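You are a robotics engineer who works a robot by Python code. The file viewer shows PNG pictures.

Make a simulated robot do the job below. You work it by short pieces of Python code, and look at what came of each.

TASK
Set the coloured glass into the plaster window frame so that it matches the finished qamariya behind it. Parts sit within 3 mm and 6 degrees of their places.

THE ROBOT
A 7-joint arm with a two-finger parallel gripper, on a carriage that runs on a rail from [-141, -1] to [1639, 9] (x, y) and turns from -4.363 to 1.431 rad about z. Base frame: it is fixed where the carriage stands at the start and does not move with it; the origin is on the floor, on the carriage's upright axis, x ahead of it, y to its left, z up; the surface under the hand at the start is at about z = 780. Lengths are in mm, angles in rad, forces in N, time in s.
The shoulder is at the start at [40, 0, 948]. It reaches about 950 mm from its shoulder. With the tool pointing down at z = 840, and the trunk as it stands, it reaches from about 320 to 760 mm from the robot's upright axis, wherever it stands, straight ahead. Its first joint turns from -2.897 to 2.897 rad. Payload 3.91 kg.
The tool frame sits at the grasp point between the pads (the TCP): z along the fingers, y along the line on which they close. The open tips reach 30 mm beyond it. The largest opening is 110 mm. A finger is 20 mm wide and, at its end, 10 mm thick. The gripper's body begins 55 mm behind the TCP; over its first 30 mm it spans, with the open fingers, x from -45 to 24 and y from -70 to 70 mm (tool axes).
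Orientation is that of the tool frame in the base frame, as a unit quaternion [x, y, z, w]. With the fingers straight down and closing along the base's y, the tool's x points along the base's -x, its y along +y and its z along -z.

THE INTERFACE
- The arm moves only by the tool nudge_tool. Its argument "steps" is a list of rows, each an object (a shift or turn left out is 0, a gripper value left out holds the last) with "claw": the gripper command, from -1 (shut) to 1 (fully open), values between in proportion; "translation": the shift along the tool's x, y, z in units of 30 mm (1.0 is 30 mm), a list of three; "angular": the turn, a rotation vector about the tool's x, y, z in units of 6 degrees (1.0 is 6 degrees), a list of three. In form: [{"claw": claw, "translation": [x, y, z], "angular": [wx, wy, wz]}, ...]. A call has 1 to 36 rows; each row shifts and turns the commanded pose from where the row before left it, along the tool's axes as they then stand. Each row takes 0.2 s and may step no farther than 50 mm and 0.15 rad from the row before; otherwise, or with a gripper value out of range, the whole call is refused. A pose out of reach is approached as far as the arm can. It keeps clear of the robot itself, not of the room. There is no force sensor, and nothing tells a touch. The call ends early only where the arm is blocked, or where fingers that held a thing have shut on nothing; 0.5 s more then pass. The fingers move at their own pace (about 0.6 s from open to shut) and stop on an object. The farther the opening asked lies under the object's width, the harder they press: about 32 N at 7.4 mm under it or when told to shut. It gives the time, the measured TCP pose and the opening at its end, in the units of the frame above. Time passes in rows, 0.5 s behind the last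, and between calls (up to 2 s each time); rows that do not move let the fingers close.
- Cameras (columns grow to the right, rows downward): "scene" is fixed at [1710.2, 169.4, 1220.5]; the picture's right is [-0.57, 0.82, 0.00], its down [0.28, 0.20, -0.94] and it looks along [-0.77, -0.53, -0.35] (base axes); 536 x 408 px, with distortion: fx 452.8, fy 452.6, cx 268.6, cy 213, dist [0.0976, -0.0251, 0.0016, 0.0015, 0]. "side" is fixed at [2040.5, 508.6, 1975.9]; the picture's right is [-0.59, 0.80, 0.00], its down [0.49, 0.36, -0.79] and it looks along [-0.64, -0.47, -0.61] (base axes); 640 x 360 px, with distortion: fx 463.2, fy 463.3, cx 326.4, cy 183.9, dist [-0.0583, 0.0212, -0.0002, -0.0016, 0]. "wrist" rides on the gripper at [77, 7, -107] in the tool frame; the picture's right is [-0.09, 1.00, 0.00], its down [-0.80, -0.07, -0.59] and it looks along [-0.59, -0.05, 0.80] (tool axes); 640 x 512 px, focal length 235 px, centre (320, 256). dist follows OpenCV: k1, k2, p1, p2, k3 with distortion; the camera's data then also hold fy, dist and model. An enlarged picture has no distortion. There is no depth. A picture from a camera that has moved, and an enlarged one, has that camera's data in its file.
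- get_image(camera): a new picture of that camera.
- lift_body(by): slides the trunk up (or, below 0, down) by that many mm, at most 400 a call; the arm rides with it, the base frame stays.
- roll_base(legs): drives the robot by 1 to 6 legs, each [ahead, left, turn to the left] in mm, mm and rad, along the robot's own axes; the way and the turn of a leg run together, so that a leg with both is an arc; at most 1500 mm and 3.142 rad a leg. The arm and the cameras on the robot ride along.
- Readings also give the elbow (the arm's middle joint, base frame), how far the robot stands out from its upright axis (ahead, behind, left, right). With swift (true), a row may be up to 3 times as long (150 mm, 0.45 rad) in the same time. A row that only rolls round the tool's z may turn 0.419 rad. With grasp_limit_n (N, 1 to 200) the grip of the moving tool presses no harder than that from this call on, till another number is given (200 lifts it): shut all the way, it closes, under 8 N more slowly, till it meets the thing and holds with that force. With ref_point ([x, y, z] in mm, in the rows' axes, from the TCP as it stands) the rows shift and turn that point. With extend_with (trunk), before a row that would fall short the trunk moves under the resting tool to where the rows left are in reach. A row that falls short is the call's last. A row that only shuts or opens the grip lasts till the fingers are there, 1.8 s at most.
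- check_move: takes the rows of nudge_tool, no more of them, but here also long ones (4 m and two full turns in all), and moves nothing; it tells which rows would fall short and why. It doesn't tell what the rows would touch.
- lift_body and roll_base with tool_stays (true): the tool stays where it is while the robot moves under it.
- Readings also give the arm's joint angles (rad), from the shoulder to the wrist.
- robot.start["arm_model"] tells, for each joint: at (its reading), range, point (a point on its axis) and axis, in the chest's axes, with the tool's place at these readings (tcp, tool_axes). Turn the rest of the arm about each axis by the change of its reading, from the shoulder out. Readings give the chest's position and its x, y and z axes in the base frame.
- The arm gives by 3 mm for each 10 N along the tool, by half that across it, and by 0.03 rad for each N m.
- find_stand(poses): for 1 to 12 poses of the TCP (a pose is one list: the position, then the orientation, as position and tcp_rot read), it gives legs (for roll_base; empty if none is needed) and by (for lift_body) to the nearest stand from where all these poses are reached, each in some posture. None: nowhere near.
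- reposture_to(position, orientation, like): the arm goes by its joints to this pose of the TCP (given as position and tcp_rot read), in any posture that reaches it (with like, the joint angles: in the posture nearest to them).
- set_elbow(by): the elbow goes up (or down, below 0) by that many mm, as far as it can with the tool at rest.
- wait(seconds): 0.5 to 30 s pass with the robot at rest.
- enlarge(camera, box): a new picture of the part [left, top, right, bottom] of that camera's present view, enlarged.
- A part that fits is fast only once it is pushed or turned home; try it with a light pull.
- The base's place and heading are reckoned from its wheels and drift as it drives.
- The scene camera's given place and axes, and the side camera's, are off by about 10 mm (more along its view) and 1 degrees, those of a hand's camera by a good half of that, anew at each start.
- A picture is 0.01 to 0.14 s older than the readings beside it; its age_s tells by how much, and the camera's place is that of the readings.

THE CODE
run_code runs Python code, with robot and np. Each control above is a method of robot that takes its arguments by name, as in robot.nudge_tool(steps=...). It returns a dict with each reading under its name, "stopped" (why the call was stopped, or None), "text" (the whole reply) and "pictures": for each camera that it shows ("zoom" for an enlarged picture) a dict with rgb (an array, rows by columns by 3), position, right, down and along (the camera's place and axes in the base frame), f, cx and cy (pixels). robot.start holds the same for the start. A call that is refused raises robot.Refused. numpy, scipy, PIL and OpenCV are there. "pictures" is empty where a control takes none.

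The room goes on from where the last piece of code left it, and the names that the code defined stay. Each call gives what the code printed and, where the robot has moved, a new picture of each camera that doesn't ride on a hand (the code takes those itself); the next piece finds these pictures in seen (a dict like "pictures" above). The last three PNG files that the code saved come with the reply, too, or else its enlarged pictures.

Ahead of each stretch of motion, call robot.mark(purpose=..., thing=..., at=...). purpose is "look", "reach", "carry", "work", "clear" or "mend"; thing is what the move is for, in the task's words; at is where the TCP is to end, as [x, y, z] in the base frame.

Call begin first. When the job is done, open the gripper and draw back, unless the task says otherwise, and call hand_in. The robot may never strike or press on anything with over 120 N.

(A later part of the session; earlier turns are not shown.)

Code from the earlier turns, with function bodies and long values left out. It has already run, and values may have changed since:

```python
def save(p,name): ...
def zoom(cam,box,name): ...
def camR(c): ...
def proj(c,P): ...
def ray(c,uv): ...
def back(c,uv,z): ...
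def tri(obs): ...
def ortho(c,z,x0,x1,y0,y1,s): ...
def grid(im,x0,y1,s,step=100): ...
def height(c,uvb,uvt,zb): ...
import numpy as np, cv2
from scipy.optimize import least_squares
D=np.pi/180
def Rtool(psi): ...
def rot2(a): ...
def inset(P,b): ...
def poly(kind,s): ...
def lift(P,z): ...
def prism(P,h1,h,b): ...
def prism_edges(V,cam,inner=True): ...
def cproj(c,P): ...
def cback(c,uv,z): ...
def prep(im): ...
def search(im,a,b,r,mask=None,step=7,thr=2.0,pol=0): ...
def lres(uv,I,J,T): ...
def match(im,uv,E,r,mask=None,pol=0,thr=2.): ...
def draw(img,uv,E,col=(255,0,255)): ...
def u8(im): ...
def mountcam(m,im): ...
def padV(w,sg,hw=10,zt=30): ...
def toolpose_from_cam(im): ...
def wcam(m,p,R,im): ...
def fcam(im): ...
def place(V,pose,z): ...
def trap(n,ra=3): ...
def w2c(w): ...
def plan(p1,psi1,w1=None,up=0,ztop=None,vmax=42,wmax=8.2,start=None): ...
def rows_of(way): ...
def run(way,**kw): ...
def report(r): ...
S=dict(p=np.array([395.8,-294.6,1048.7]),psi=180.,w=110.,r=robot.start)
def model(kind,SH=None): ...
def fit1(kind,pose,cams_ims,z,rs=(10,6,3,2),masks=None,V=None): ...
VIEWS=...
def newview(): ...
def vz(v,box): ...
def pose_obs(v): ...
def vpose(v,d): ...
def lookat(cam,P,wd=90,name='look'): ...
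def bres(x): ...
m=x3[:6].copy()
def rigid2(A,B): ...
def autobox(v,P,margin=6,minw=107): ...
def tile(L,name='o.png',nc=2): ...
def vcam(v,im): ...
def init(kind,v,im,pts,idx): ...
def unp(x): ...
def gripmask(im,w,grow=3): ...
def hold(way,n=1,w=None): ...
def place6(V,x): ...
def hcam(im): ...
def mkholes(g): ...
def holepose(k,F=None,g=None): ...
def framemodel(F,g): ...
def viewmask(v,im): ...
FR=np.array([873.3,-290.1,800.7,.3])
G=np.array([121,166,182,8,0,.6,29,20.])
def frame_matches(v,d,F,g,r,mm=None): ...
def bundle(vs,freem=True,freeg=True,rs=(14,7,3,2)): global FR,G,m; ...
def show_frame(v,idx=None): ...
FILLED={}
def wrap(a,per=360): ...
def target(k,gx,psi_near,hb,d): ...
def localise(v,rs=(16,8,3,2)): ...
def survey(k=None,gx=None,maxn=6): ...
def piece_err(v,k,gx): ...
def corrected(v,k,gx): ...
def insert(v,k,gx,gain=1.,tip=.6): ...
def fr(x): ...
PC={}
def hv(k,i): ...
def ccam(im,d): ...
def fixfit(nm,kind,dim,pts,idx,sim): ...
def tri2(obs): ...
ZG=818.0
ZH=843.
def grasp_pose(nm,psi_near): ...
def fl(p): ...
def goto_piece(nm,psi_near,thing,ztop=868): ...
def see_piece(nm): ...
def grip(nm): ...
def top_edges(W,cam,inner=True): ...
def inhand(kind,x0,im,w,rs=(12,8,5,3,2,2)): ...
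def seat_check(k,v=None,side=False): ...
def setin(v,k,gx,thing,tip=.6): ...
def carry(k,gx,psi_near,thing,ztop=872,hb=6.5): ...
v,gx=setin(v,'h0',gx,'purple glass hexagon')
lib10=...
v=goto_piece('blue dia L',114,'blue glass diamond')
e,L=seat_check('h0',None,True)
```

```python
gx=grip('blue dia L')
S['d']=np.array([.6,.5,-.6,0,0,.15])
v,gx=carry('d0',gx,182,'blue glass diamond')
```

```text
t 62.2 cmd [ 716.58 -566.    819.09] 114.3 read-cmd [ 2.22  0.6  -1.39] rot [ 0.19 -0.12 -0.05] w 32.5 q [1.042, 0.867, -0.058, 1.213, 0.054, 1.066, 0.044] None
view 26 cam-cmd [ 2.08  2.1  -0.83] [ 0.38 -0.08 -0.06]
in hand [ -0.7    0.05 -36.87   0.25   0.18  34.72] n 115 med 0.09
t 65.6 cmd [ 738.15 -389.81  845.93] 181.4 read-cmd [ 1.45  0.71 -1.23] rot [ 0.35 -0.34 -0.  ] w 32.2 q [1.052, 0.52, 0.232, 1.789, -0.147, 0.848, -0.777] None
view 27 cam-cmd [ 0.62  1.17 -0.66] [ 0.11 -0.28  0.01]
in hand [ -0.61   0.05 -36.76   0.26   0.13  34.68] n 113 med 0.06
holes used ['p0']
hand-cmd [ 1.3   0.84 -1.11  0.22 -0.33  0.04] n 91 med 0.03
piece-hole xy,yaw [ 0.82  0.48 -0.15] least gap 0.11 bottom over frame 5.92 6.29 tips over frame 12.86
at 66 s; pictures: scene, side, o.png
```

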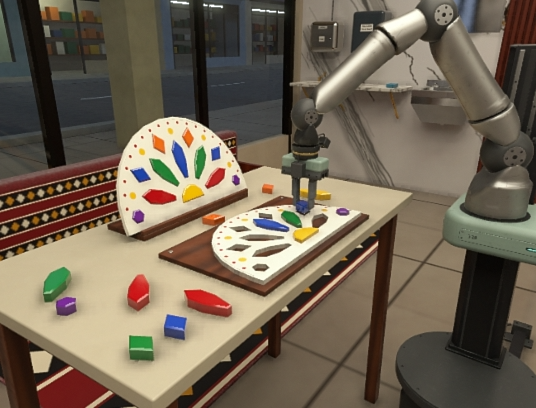

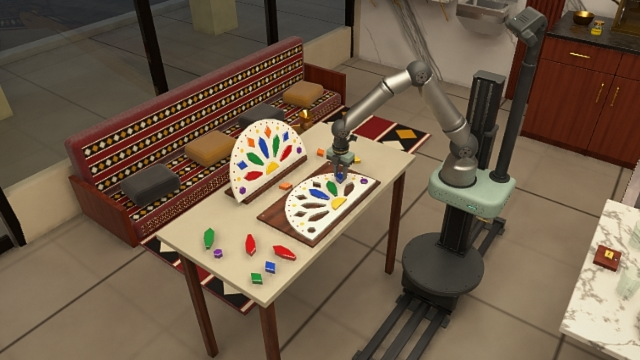

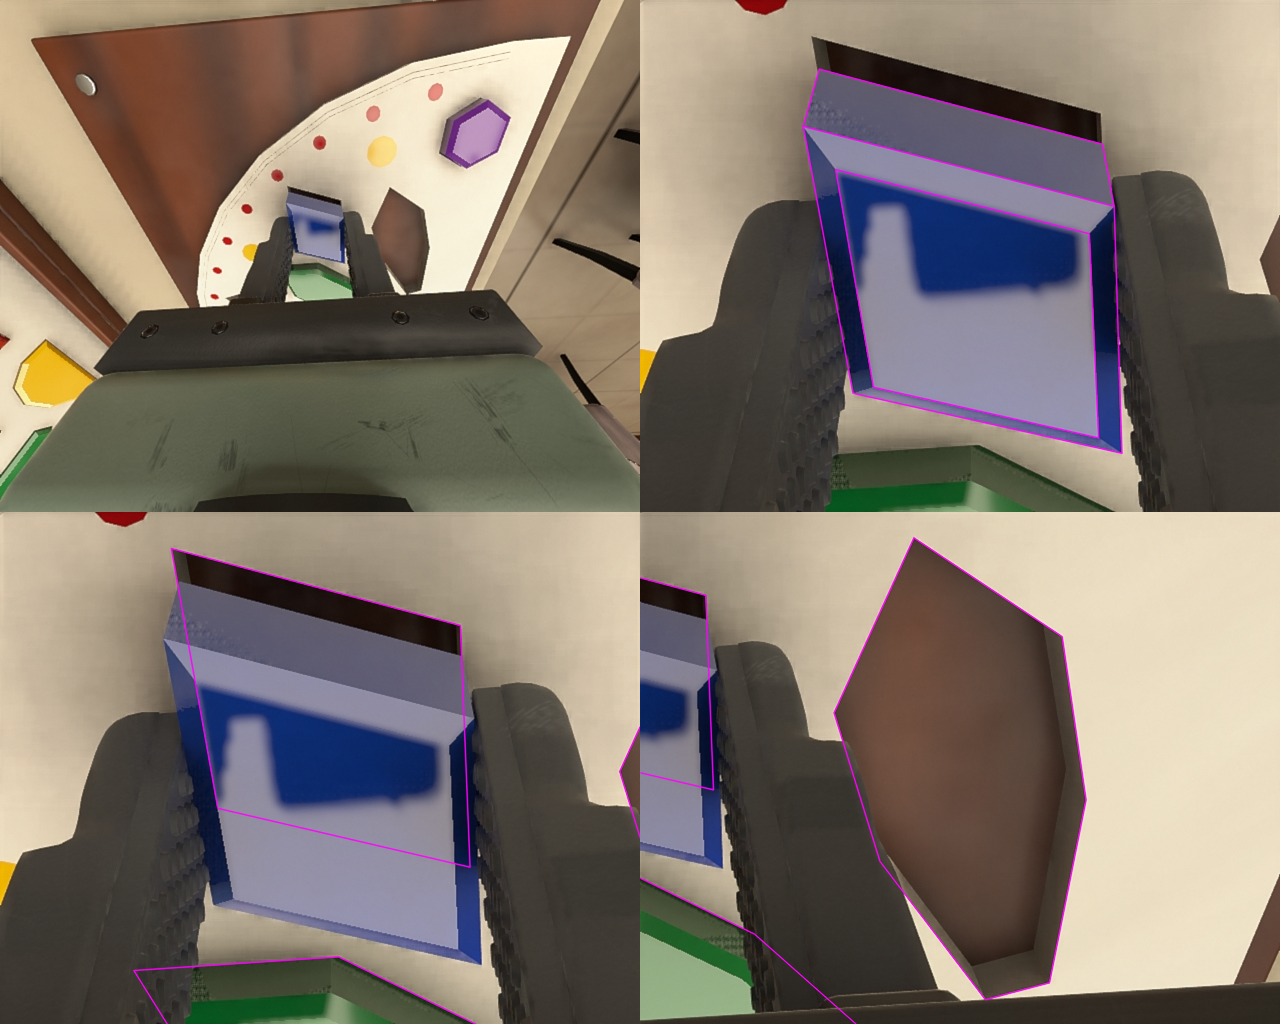

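```python
v,gx=setin(v,'d0',gx,'blue glass diamond')
lib11=r'''
def find_dot(im,c,P,rad,mk=None):
    a=np.arange(16)*np.pi/8; ring=P+np.c_[np.cos(a),np.sin(a),0*a]*rad
    if ((ring-c[0])@c[1][2]).min()<20: return None
    uv=cproj(c,ring); big=cproj(c,P+(ring-P)*(rad+4.5)/rad); H,W=im['rgb'].shape[:2]
    if big.min()<1 or big[:,0].max()>W-2 or big[:,1].max()>H-2: return None
    roi=np.zeros((H,W),np.uint8); cv2.fillConvexPoly(roi,np.round(big).astype(np.int32),1)
    if mk is not None and (mk&roi).any(): return None
    b=np.asarray(im['rgb']).astype(float); b=b[...,2] if rad>6 else b.mean(2); ys,xs=np.nonzero(roi); val=b[ys,xs]
    lo,hi=np.percentile(val,6),np.percentile(val,70)
    if hi-lo<25: return None
    w=np.clip(((hi-val)/(hi-lo)-.3)/.4,0,1); A=cv2.contourArea(uv.astype(np.float32))
    if not .6<w.sum()/A<1.4: return None
    mo=cv2.moments(uv.astype(np.float32)); bias=np.array([mo['m10'],mo['m01']])/mo['m00']-cproj(c,P)
    return np.array([(w*xs).sum(),(w*ys).sum()])/w.sum()+.5-bias
def dotW(L,F=None):
    F=FR if F is None else F; L=np.atleast_2d(L); return np.c_[L[:,:2]@rot2(F[3]).T+F[:2],L[:,2]+F[2]]
'''
open('lib11.py','w').write(lib11); exec(lib11)
DOT=[np.array([207*np.cos(a*D),207*np.sin(a*D),.3,3.7]) for a in np.arange(189,352,9)]+[np.array([186*np.cos(a*D),186*np.sin(a*D),.3,8.3]) for a in(198,234,270,306,342)]
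for i,L in enumerate(DOT):
    ob=[]
    for v_ in VIEWS:
        if not any('mk' in im for im in v_['ims']): continue
        for im in v_['ims']+[v_['full']]:
            if 'mk2' not in im: im['mk2']=viewmask(v_,im)
            c=vcam(v_,im); q=find_dot(im,c,dotW(L)[0],L[3],im['mk2'])
            if q is not None: ob.append((c,q))
    if len(ob)>3:
        so=least_squares(lambda x:np.concatenate([cproj(c,dotW(x)[0])-q for c,q in ob]),L[:3],loss='cauchy',f_scale=.3)
        print(i,len(ob),round(np.hypot(*so.x[:2]),2),round(np.arctan2(so.x[1],so.x[0])/D%360,2),so.x[2].round(2),np.median(np.abs(so.fun)).round(2))
```

```text
piece-hole xy,yaw [ 0.82  0.48 -0.15] least gap 0.11 bottom over frame 5.92 6.29 tips over frame 12.86
t 67.0 cmd [ 737.69 -390.07  833.67] 181.5 read-cmd [0.11 1.27 1.03] rot [-0.11 -0.    0.3 ] w 32.2 q [1.045, 0.536, 0.225, 1.799, -0.157, 0.822, -0.773] None
view 28 cam-cmd [ 0.66  2.05 -0.18] [-0.08  0.01  0.28]
in hand [ -0.56   0.04 -36.7    0.25   0.06  34.66] n 85 med 0.06
holes used ['p0']
hand-cmd [-2.64  1.96  9.27 -3.72 -0.76 -0.25] n 67 med 0.16
piece-hole xy,yaw [-3.36 -1.18 -0.33] least gap -2.13 bottom over frame 3.09 5.66 tips over frame 10.98
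NOT SEATED
0 11 206.95 188.98 0.28 0.05
1 8 206.96 197.99 0.27 0.06
2 11 207.0 206.99 0.29 0.09
3 8 206.97 215.99 0.27 0.03
4 10 207.04 225.0 0.3 0.06
5 7 207.03 234.0 0.27 0.06
6 4 207.02 243.0 0.31 0.11
8 4 206.96 261.0 0.3 0.02
9 6 206.98 270.0 0.3 0.03
10 6 206.96 278.99 0.35 0.04
11 4 207.03 288.01 0.21 0.03
12 4 206.96 296.99 0.3 0.04
13 6 206.98 306.0 0.33 0.02
14 7 207.12 315.0 0.18 0.08
17 6 207.51 342.0 0.32 0.08
18 6 207.51 351.01 0.25 0.05
19 9 185.96 197.97 0.32 0.04
20 7 185.97 233.99 0.3 0.05
21 6 186.44 270.06 -0.09 0.03
22 5 185.97 306.0 0.25 0.01
at 67 s; pictures: scene, side, o.png
```

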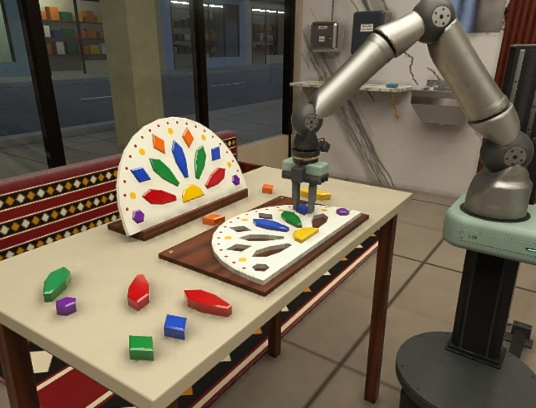

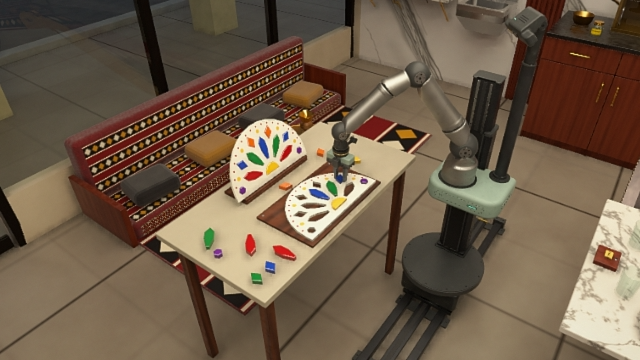

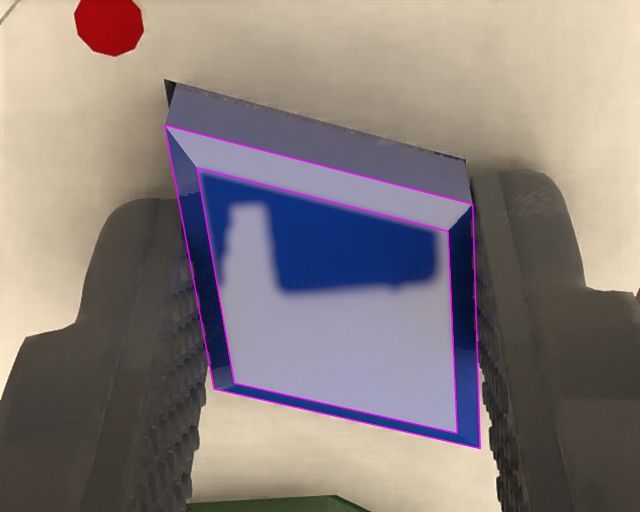

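```python
lib12=r'''
def dot_matches(v,d,ims):
    out=[]
    for im in ims:
        if 'mk2' not in im: im['mk2']=viewmask(v,im)
        c=wcam(m,*vpose(v,d),im); P=[];Q=[]
        for L in DOT:
            q=find_dot(im,c,dotW(L)[0],L[3],im['mk2']|im['mk'] if 'mk' in im else im['mk2'])
            if q is not None: P.append(dotW(L)[0]);Q.append(q)
        if P: out.append((im,np.array(P),np.array(Q)))
    return out
def localise(v,rs=(12,6,3,2)):
    W=framemodel(FR,G)[0]; d=v['d'].copy(); d00=d.copy()
    def solve(d,M,DM,r):
        def f(d,raw=False):
            pr=vpose(v,d)
            e=np.concatenate([np.zeros(1)]+[lres(cproj(wcam(m,*pr,im),W),*q) for im,q in zip(v['ims'],M) if len(q[0])]+[np.tile((cproj(wcam(m,*pr,im),P)-Q).ravel(),3) for im,P,Q in DM])
            if raw: return e
            s=r/4; return np.r_[np.sign(e)*np.sqrt(np.log1p((e/s)**2))*s/max(.5,s),(d-d00)/[2,2,1,.1,.1,.15]]
        d=least_squares(f,d).x; return d,f(d,True)
    for it in range(2):
        DM=dot_matches(v,d,v['ims']+[v['full']]); nd=sum(len(q[1]) for q in DM)
        if nd>=2: d,e=solve(d,[],DM,4)
    for r in rs[1:] if nd>=4 else rs: d,e=solve(d,frame_matches(v,d,FR,G,r),DM,r)
    v['d']=d; print('hand-cmd',d,'dots',nd,'n',len(e),'med',np.median(np.abs(e)).round(2)); return d
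def survey(k=None,gx=None,maxn=4):
    v=newview(); o=pose_obs(v); v['d0']=(o[0]+o[1])/3; v['d0'][3:]=.7*o[0][3:]+.3*o[1][3:]; v['d']=np.r_[S['d'][:3],v['d0'][3:]]; v['filled']=dict(FILLED); g=None
    if gx is not None:
        kind=holepose(k)[0]; P=place6(model(kind),gx); P[:,:2]=P[:,:2]@rot2(v['psi']).T; a=vz(v,autobox(v,P+v['p']+v['d'][:3],12))
        gx,g=inhand(kind,gx,a,v['w']); v['held']=(kind,gx)
    W,E,K=framemodel(FR,G); K=np.array(K); c=vcam(v,v['full']); uv=cproj(c,W); mk=viewmask(v,v['full']); cand=[]
    vis=lambda q:[0<a_<640 and 0<b_<512 and not mk[int(b_),int(a_)] for a_,b_ in q]
    P=dotW(np.array(DOT)); P=P[np.array(vis(cproj(c,P)))&((P-c[0])@c[1][2]>20)]; P=P[np.argsort(np.linalg.norm(P-v['p'],axis=1))]
    for it in range(4):
        if not len(P): break
        near=np.abs(cproj(c,P)-cproj(c,P[0])).max(1)<60; vz(v,autobox(v,P[near],24)); P=P[~near]
    for h in dict.fromkeys(K):
        if h in FILLED or (h==k and gx is not None): continue
        if sum(vis(uv[K==h]))>=2 and ((W[K==h]-c[0])@c[1][2]).min()>20: cand.append((np.linalg.norm(W[K==h].mean(0)-v['p']),h))
    for _,h in sorted(cand)[:maxn]: vz(v,autobox(v,W[K==h]))
    localise(v); S['d']=v['d'].copy()
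    for old in VIEWS[5:-3]:
        for im in old['ims']: im.pop('sm',None)
    return v,gx,g
'''
open('lib12.py','w').write(lib12); exec(lib12)
G[:5]=[121,168,182.8,7.98,0]
S['d']=np.array([1,.7,-.7,0,0,.1])
v,gx,g=survey('d0',gx); e,hb,_=piece_err(v,'d0',gx)
if hb<-3:
    robot.mark(purpose='clear',thing='blue glass diamond',at=fl(S['p']))
    run([(S['p'].copy(),S['psi'],40)]); FILLED['d0']='blue'; d=v['d']; v=newview(); v['d']=d
    e,L=seat_check('d0',v,pp=e); tile(L)
```

```text
view 29 cam-cmd [ 0.66  2.05 -0.18] [-0.08  0.01  0.28]
in hand [ -0.56   0.05 -36.71   0.28   0.06  34.66] n 87 med 0.06
hand-cmd [0.75 1.37 0.1  0.02 0.01 0.21] dots 15 n 146 med 0.07
piece-hole xy,yaw [-0.43  0.63  0.15] least gap 0.1 bottom over frame -4.98 -4.81 tips over frame 1.81
t 67.8 cmd [ 737.69 -390.07  833.67] 181.5 read-cmd [0.01 1.27 0.83] rot [-0.11 -0.    0.3 ] w 40.3 q [1.045, 0.538, 0.225, 1.799, -0.157, 0.822, -0.773] None
view 30 cam-cmd [ 0.55  1.95 -0.39] [-0.08  0.02  0.28]
d0 off its seat (x,y,z,roll,pitch,yaw) [-0.09  0.85  0.16 -0.09 -0.24  0.08] [30, 112] 0.21
at 68 s; pictures: scene, side, o.png
```

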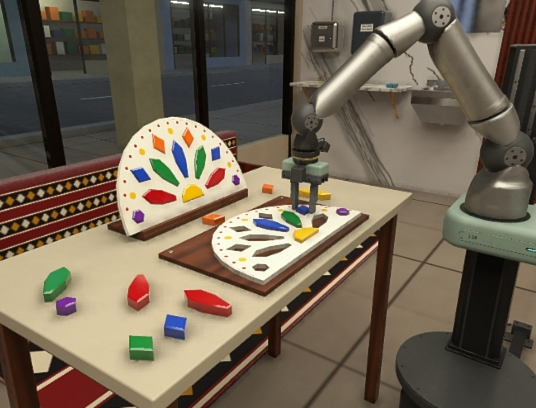

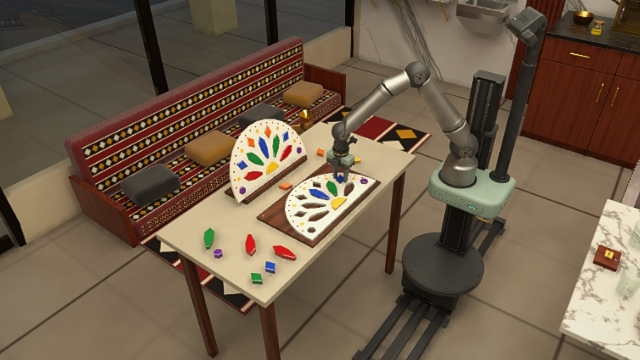

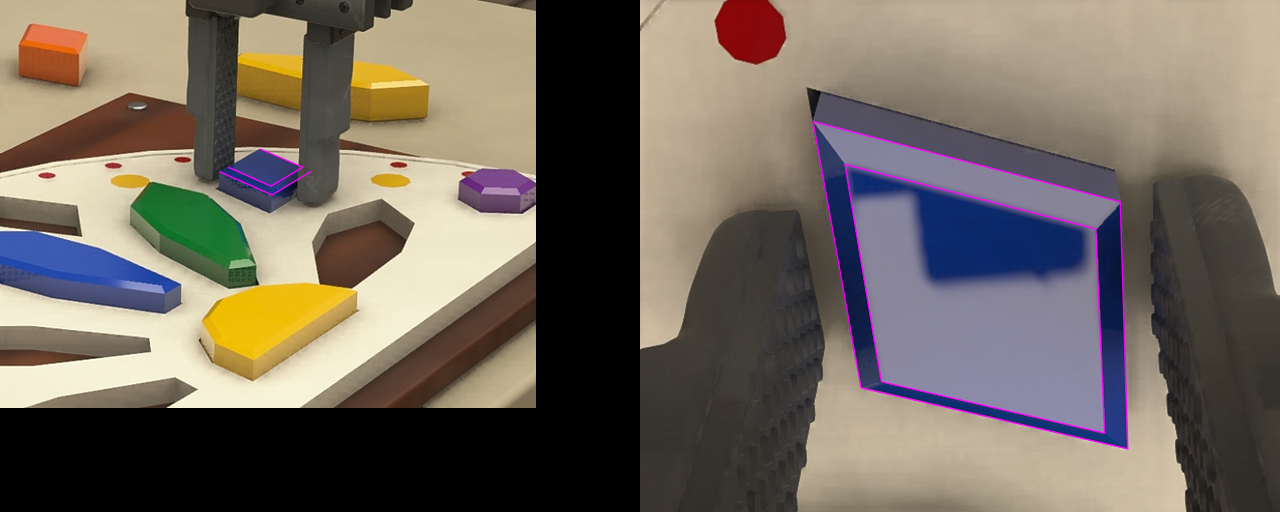

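```python
S['d']=np.array([1.3,-.3,-.6,0,0,.15])
v=goto_piece('orange L',96,'orange glass diamond')
```

```text
t 71.6 cmd [ 602.33 -594.96  843.6 ] 95.9 read-cmd [ 1.47 -0.74 -0.9 ] rot [ 0.09 -0.08  0.15] w 47.7 q [1.182, 0.789, -0.126, 1.293, 0.105, 1.066, 0.143] None
view 31 cam-cmd [ 1.53  1.81 -0.69] [ 0.07 -0.09  0.29]
orange L seen [ 604.07 -594.96 -118.58  781.6 ] change [0.45 0.3  0.01 0.14] n 136 med 0.13
at 72 s; pictures: scene, side, o.png
```

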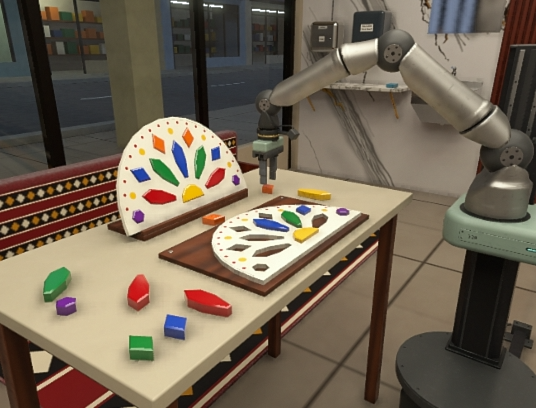

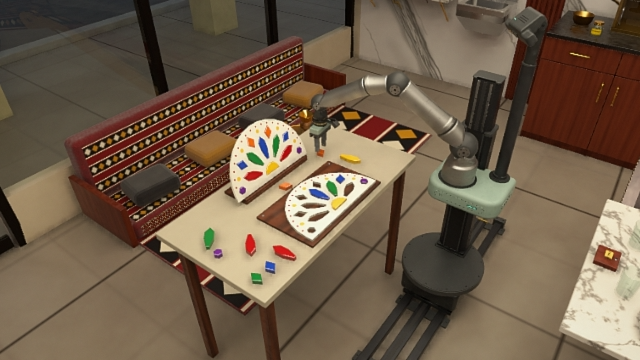

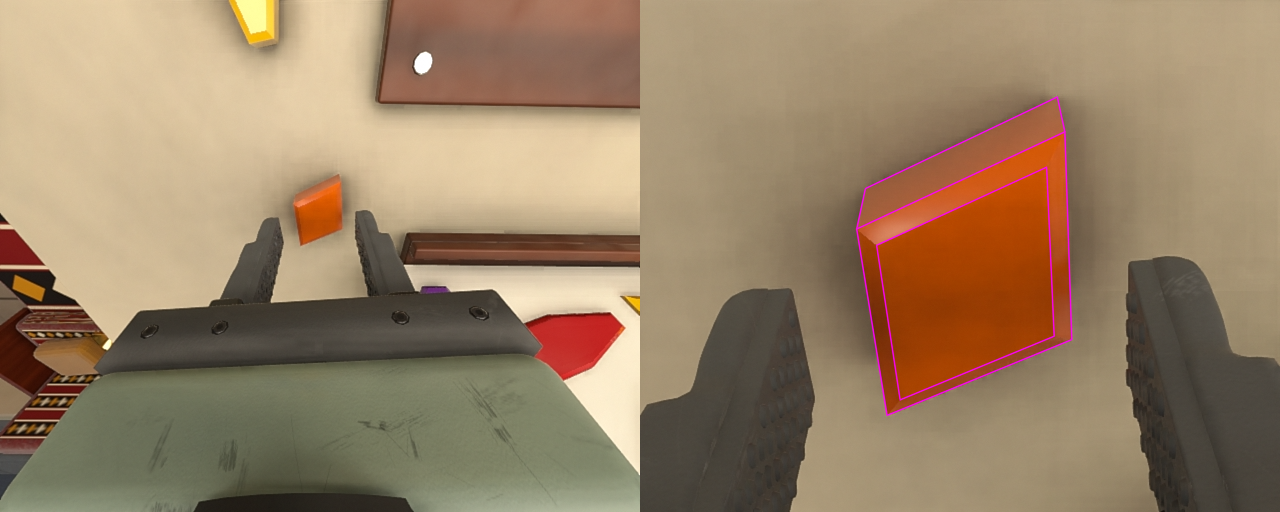

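```python
gx=grip('orange L')
S['d']=np.array([1.0,.9,-.6,0,0,.15])
v,gx=carry('d1',gx,107,'orange glass diamond')
```

```text
t 73.4 cmd [ 602.77 -594.66  818.69] 95.8 read-cmd [1.93 1.26 0.41] rot [ 0.01 -0.16  0.4 ] w 32.8 q [1.18, 0.817, -0.124, 1.314, 0.108, 1.019, 0.141] None
view 32 cam-cmd [2.3  1.45 0.12] [ 0.15 -0.11  0.44]
in hand [ -2.64   1.24 -41.02   3.6   -0.37 143.16] n 84 med 0.46
Traceback (most recent call last):
  File "code46", line 1, in <module>
    gx=grip('orange L')
AssertionError: grip not as expected
at 73 s; pictures: scene, side, o.png
```

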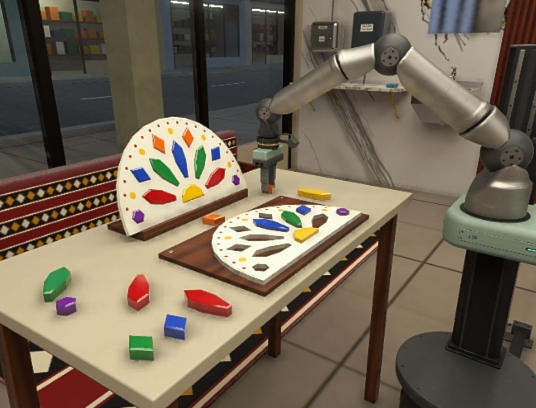

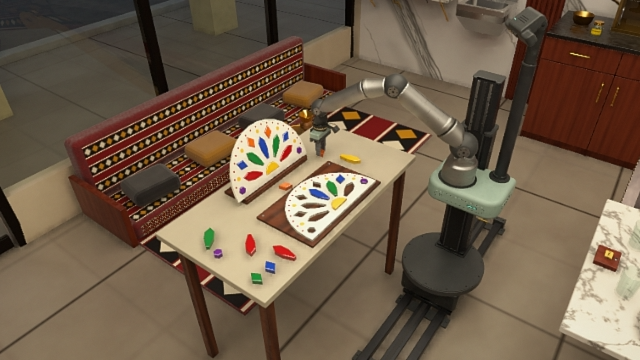

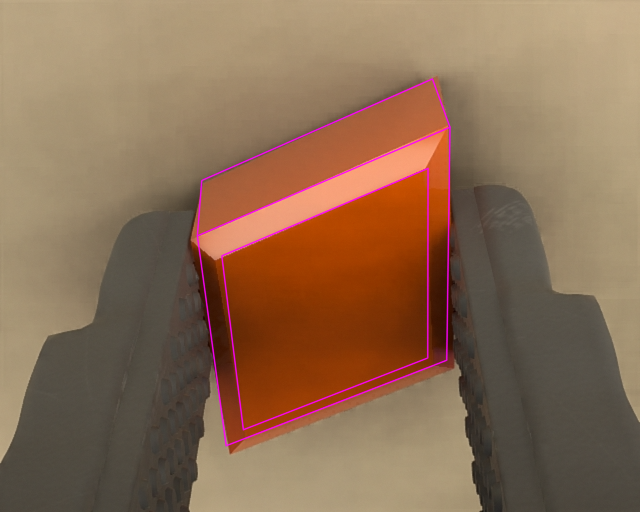

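```python
lib13=r'''
def inhand(kind,x0,im,w):
    V=model(kind); c=hcam(im); x0=np.array(x0,float); mk=gripmask(im,w,2)
    ed=top_edges if 825<S['p'][2]<FR[2]+37 else prism_edges; best=None
    for dx in(0,-.8,.8,-1.6,1.6,-2.4,2.4):
        x=x0+[dx,0,0,0,0,0]
        for r in(6,4,3,2,2):
            W=place6(V,x); mm=match(im,cproj(c,W),ed(W,c[0]),r,mk)
            if len(mm[0])<8: break
            sg=np.array([3,3,.5,.2,.2,3]) if r>5 else np.array([3,3,2,2,2,3])
            f=lambda x:np.r_[lres(cproj(c,place6(V,x)),*mm),(x-x0)/sg*.5]
            x=least_squares(f,x,loss='cauchy',f_scale=r/4).x
        else:
            e=f(x); sc=np.exp(-(e/.5)**2).sum()
            if best is None or sc>best[0]: best=(sc,x,len(e),np.median(np.abs(e)))
    x=best[1]; g=u8(im); W=place6(V,x); draw(g,cproj(c,W),ed(W,c[0]))
    print('in hand',x,'n',best[2],'med',best[3].round(2)); return x,g
'''
open('lib13.py','w').write(lib13); exec(lib13)
gx,g=inhand('dia',[0,0,-36.6,0,0,145.4],VIEWS[-1]['ims'][0],32.8)
assert np.abs(gx[3:5]).max()<1
S['d']=np.array([1.0,.9,-.6,0,0,.15])
v,gx=carry('d1',gx,107,'orange glass diamond')
```

```text
in hand [ -0.73   0.01 -36.27   0.09   0.08 145.28] n 116 med 0.12
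t 76.7 cmd [ 822.48 -450.22  845.33] 106.8 read-cmd [ 1.52  1.22 -0.43] rot [0.07 0.09 0.18] w 32.2 q [0.778, 0.747, -0.082, 1.365, 0.065, 1.035, 0.405] None
view 33 cam-cmd [ 1.15  3.02 -2.25] [0.13 0.16 0.12]
in hand [ -0.72   0.06 -36.31   0.2    0.   145.25] n 118 med 0.11
hand-cmd [ 1.16  0.86 -0.73  0.07  0.04  0.18] dots 18 n 429 med 0.09
piece-hole xy,yaw [ 0.08 -0.    0.  ] least gap 0.72 bottom over frame 6.26 6.42 tips over frame 12.64
at 77 s; pictures: scene, side, o.png
```

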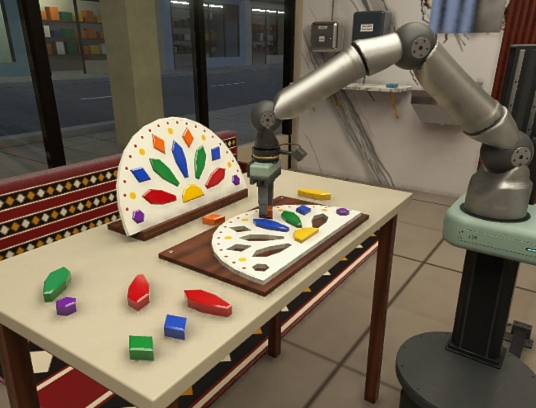

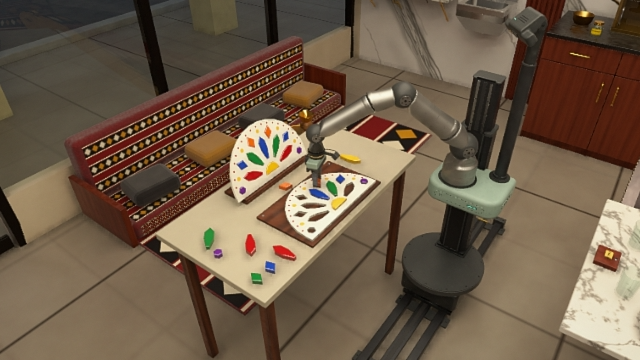

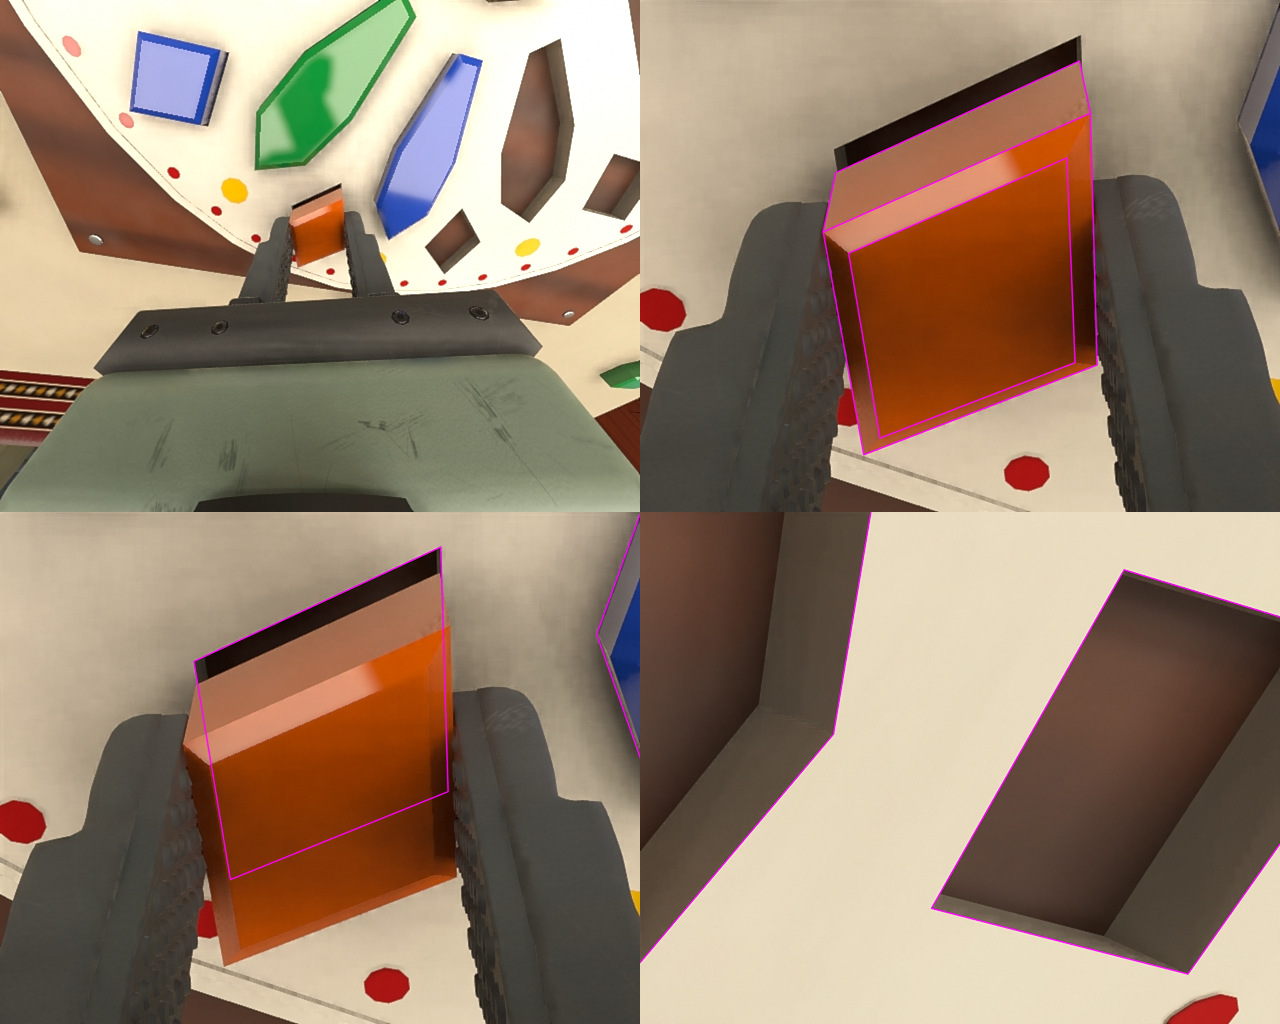

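```python
v,gx=setin(v,'d1',gx,'orange glass diamond')
```

```text
piece-hole xy,yaw [ 0.08 -0.    0.  ] least gap 0.72 bottom over frame 6.26 6.42 tips over frame 12.64
t 77.9 cmd [ 822.44 -450.22  833.29] 106.8 read-cmd [ 1.36  0.42 -0.69] rot [0.07 0.09 0.18] w 32.2 q [0.778, 0.761, -0.082, 1.374, 0.066, 1.012, 0.403] None
view 34 cam-cmd [ 2.15  1.45 -0.63] [0.09 0.11 0.17]
in hand [ -0.8    0.03 -36.39   0.12   0.08 145.26] n 94 med 0.13
hand-cmd [ 1.15  0.86 -0.48  0.09  0.05  0.19] dots 15 n 339 med 0.09
piece-hole xy,yaw [ 0.07 -0.05  0.01] least gap 0.72 bottom over frame -5.59 -5.5 tips over frame 0.84
t 78.5 cmd [ 822.44 -450.22  833.29] 106.8 read-cmd [ 1.36  0.42 -0.69] rot [0.07 0.09 0.18] w 40.6 q [0.778, 0.761, -0.082, 1.374, 0.066, 1.012, 0.403] None
view 35 cam-cmd [ 2.15  1.44 -0.62] [0.08 0.11 0.17]
d1 off its seat (x,y,z,roll,pitch,yaw) [ 0.24  0.03  0.12  0.08 -0.03  0.11] [22, 112] 0.17
SEATED
at 79 s; pictures: scene, side, o.png
```

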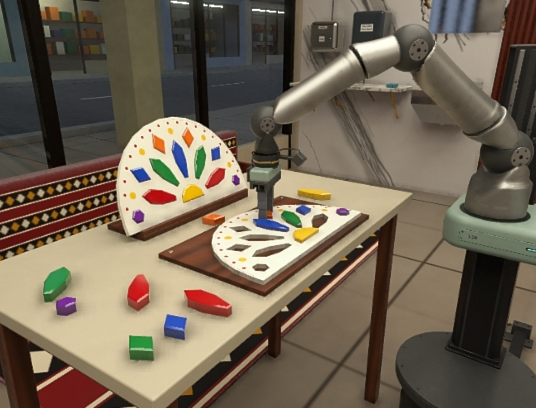

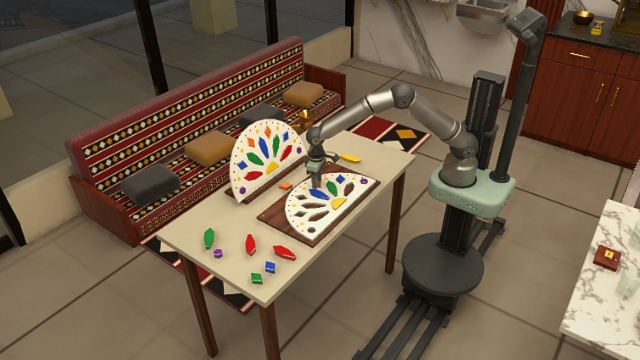

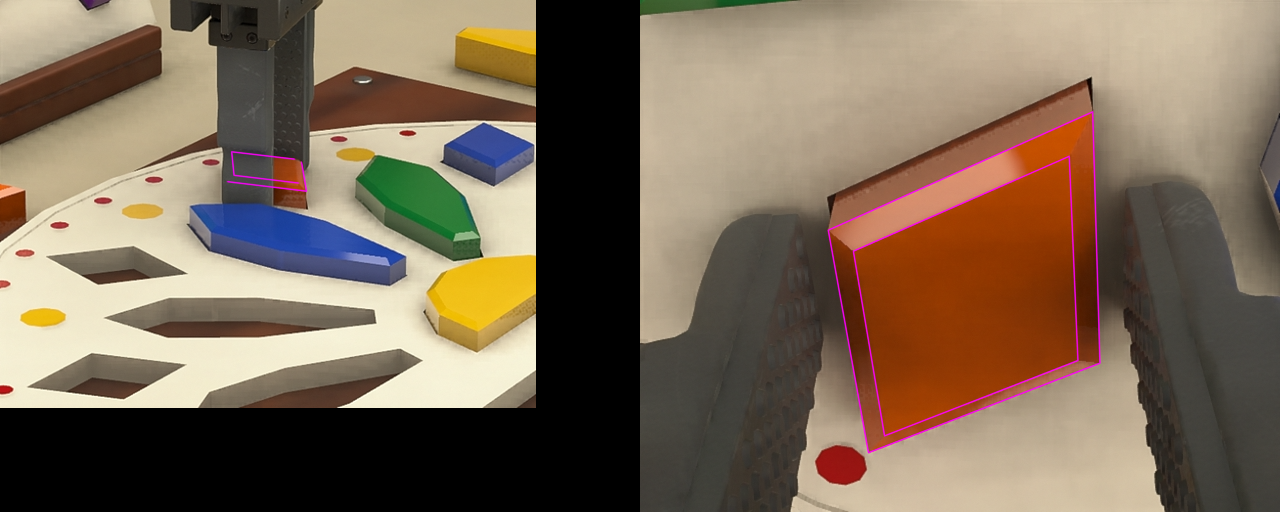

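```python
xy,psi=grasp_pose('hex R',114)
robot.mark(purpose='clear',thing='orange glass diamond',at=fl(S['p']+[0,0,42]))
run(plan(S['p']+[0,0,42],S['psi'],vmax=22))
robot.mark(purpose='reach',thing='purple glass hexagon',at=fl([*xy,ZG]))
r0=S['r']; r=robot.roll_base(legs=[[540,0,0]]); print(r['text'])
dd=(np.array(r['position'])-r0['position']+np.array(r['chest position'])-r0['chest position']+np.array(r['elbow'])-r0['elbow'])/3; print(dd)
S['p']=S['p']+[dd[0],dd[1],0]; S['r']=r; report(r)
v=see_piece('hex R')
```

```text
t 79.4 cmd [ 822.44 -450.22  875.29] 106.8 read-cmd [2.56 1.22 0.51] rot [0.07 0.09 0.18] w 40.6 q [0.775, 0.712, -0.087, 1.337, 0.065, 1.098, 0.405] None
clock: 82.5
position: [1364.2, -447.3, 875.5]
tcp_rot: [0.595, 0.804, 0.0, -0.001]
gripper_width: 40.6
joint angles: [0.775, 0.712, -0.087, 1.335, 0.065, 1.098, 0.405]
elbow: [1142.9, -189.7, 1211.0]
trunk travel left (down, up): [-393.0, 197.0]
robot x, y, heading: [906.7, 1.1, 0.004]
stands out: [940.0, 1261.0, 227.0, 509.0]
chest position: [909.4, 4.8, 947.8]
chest axes: [[1.0, 0.0015, 0.0001], [-0.0015, 1.0, -0.0001], [-0.0001, 0.0001, 1.0]]
[538.97   3.27  -0.73]
t 82.5 cmd [1361.4  -446.95  875.29] 106.8 read-cmd [ 2.8  -0.35  0.21] rot [0.07 0.09 0.18] w 40.6 q [0.775, 0.712, -0.087, 1.335, 0.065, 1.098, 0.405] None
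view 36 cam-cmd [3.28 1.78 0.07] [0.08 0.12 0.18]
hex R seen [1338.82 -498.08 -125.7   781.11] change [-2.21  0.97  0.   -0.35] n 85 med 0.09
at 83 s; pictures: scene, side, o.png
```

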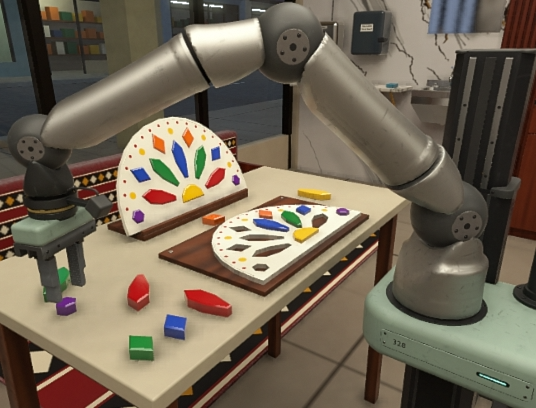

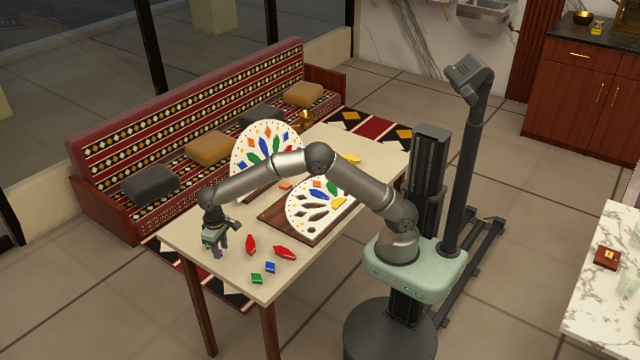

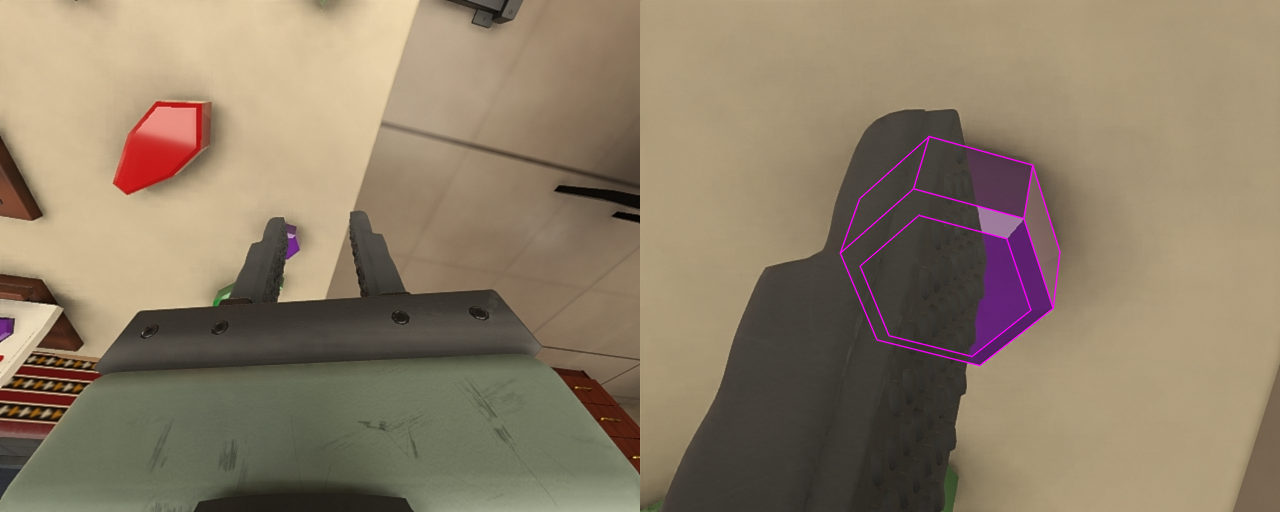

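```python
S['d'][:2]+=[2.2,-1]; PC['hex R'][1][:2]+=[2.2,-1]
xy,psi=grasp_pose('hex R',114)
run(plan(np.r_[xy,ZH]-S['d'][:3],psi-S['d'][5],44,vmax=25)); v=see_piece('hex R')
```

```text
t 83.7 cmd [1337.67 -498.94  843.48] 114.1 read-cmd [ 5.43  0.14 -0.28] rot [0.28 0.23 0.23] w 43.4 q [0.874, 0.815, -0.065, 1.236, 0.052, 1.098, 0.208] None
view 37 cam-cmd [3.73 1.37 1.18] [0.28 0.18 0.14]
hex R seen [1339.85 -499.04 -125.72  780.66] change [-1.17  0.04 -0.01 -0.8 ] n 211 med 0.09
at 84 s; pictures: scene, side, o.png
```

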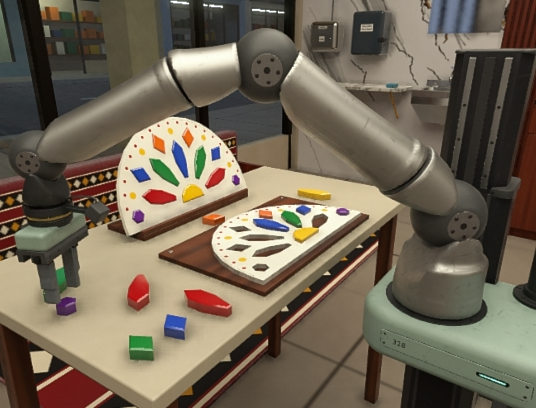

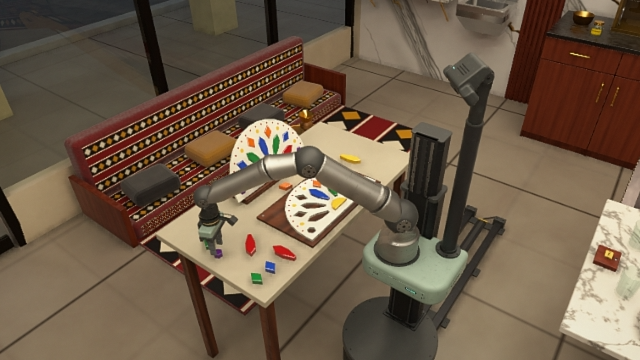

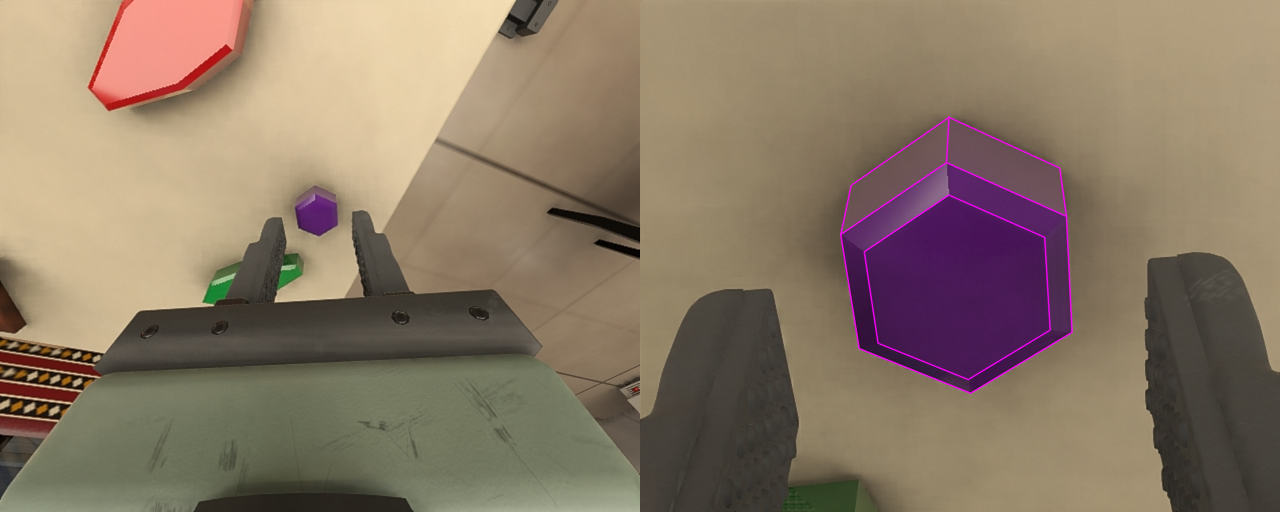

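```python
gx=grip('hex R')
S['d']=np.array([3.2,-.3,-.3,0,0,.15])
v,gx=carry('h1',gx,60,'purple glass hexagon')
```

```text
t 85.9 cmd [1336.5 -498.9  818. ] 114.1 read-cmd [5.2 0.3 0.7] rot [0.28 0.23 0.22] w 28.9 q [0.874, 0.845, -0.065, 1.258, 0.056, 1.045, 0.204] None
view 38 cam-cmd [ 4.22  2.51 -0.63] [0.18 0.22 0.06]
in hand [ -0.3    0.01 -36.34  -0.04   0.35 120.1 ] n 179 med 0.08
t 89.4 cmd [1054.71 -296.66  845.1 ] 60.0 read-cmd [ 3.09 -0.24 -0.1 ] rot [0.35 0.07 0.26] w 28.9 q [0.862, 0.126, -0.384, 2.405, 0.08, 0.628, 0.782] None
view 39 cam-cmd [3.82 0.65 0.25] [0.24 0.16 0.37]
in hand [ -0.17   0.   -36.25   0.02   0.17 120.07] n 176 med 0.1
hand-cmd [ 2.57 -0.96 -0.14  0.25  0.11  0.31] dots 0 n 89 med 0.04
piece-hole xy,yaw [-0.62 -0.39  0.13] least gap 0.05 bottom over frame 6.7 6.82 tips over frame 13.01
at 89 s; pictures: scene, side, o.png
```

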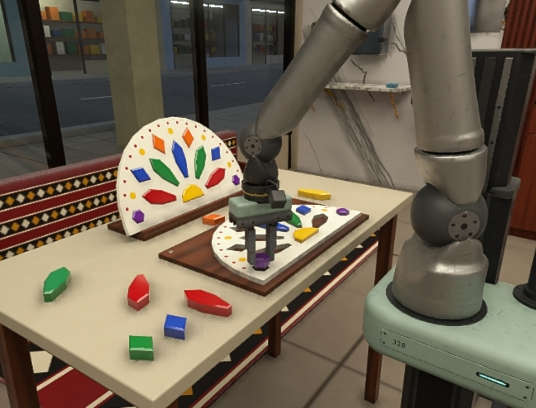

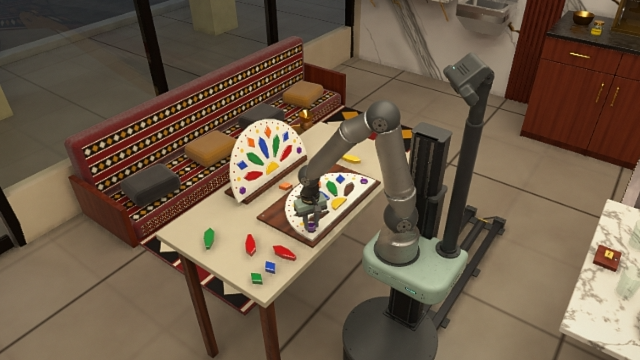

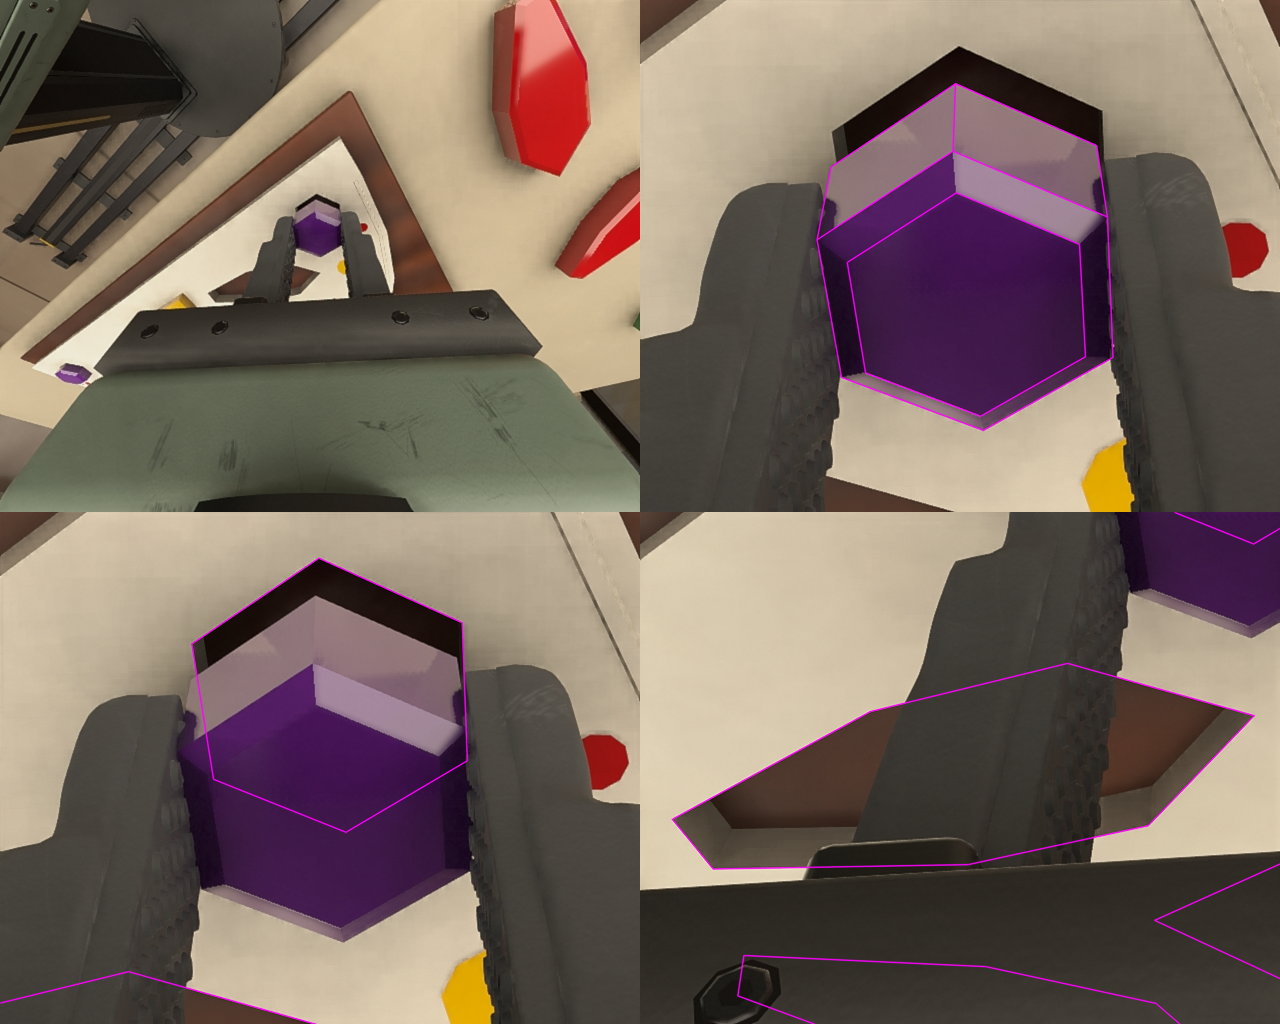

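```python
v,gx=setin(v,'h1',gx,'purple glass hexagon')
```

```text
piece-hole xy,yaw [-0.62 -0.39  0.13] least gap 0.05 bottom over frame 6.7 6.82 tips over frame 13.01
t 90.9 cmd [1055.05 -296.45  832.7 ] 59.9 read-cmd [ 2.65 -1.85  0.3 ] rot [0.2  0.11 0.04] w 28.9 q [0.867, 0.159, -0.38, 2.414, 0.106, 0.586, 0.766] None
view 40 cam-cmd [3.22 0.27 0.33] [ 0.25  0.13 -0.05]
in hand [ -0.3    0.02 -36.38   0.03   0.34 120.05] n 142 med 0.17
hand-cmd [ 2.79 -1.32 -0.09  0.24  0.12 -0.06] dots 0 n 35 med 0.03
piece-hole xy,yaw [-0.15 -0.65 -0.38] least gap 0.1 bottom over frame -5.83 -5.64 tips over frame 0.65
t 91.4 cmd [1055.05 -296.45  832.7 ] 59.9 read-cmd [ 2.75 -1.85  0.3 ] rot [0.2  0.11 0.04] w 36.6 q [0.867, 0.159, -0.38, 2.414, 0.106, 0.586, 0.766] None
view 41 cam-cmd [3.31 0.28 0.32] [ 0.26  0.14 -0.04]
h1 off its seat (x,y,z,roll,pitch,yaw) [-0.19 -0.7  -0.05 -0.08  0.15 -0.35] [36, 166] 0.22
SEATED
at 91 s; pictures: scene, side, o.png
```

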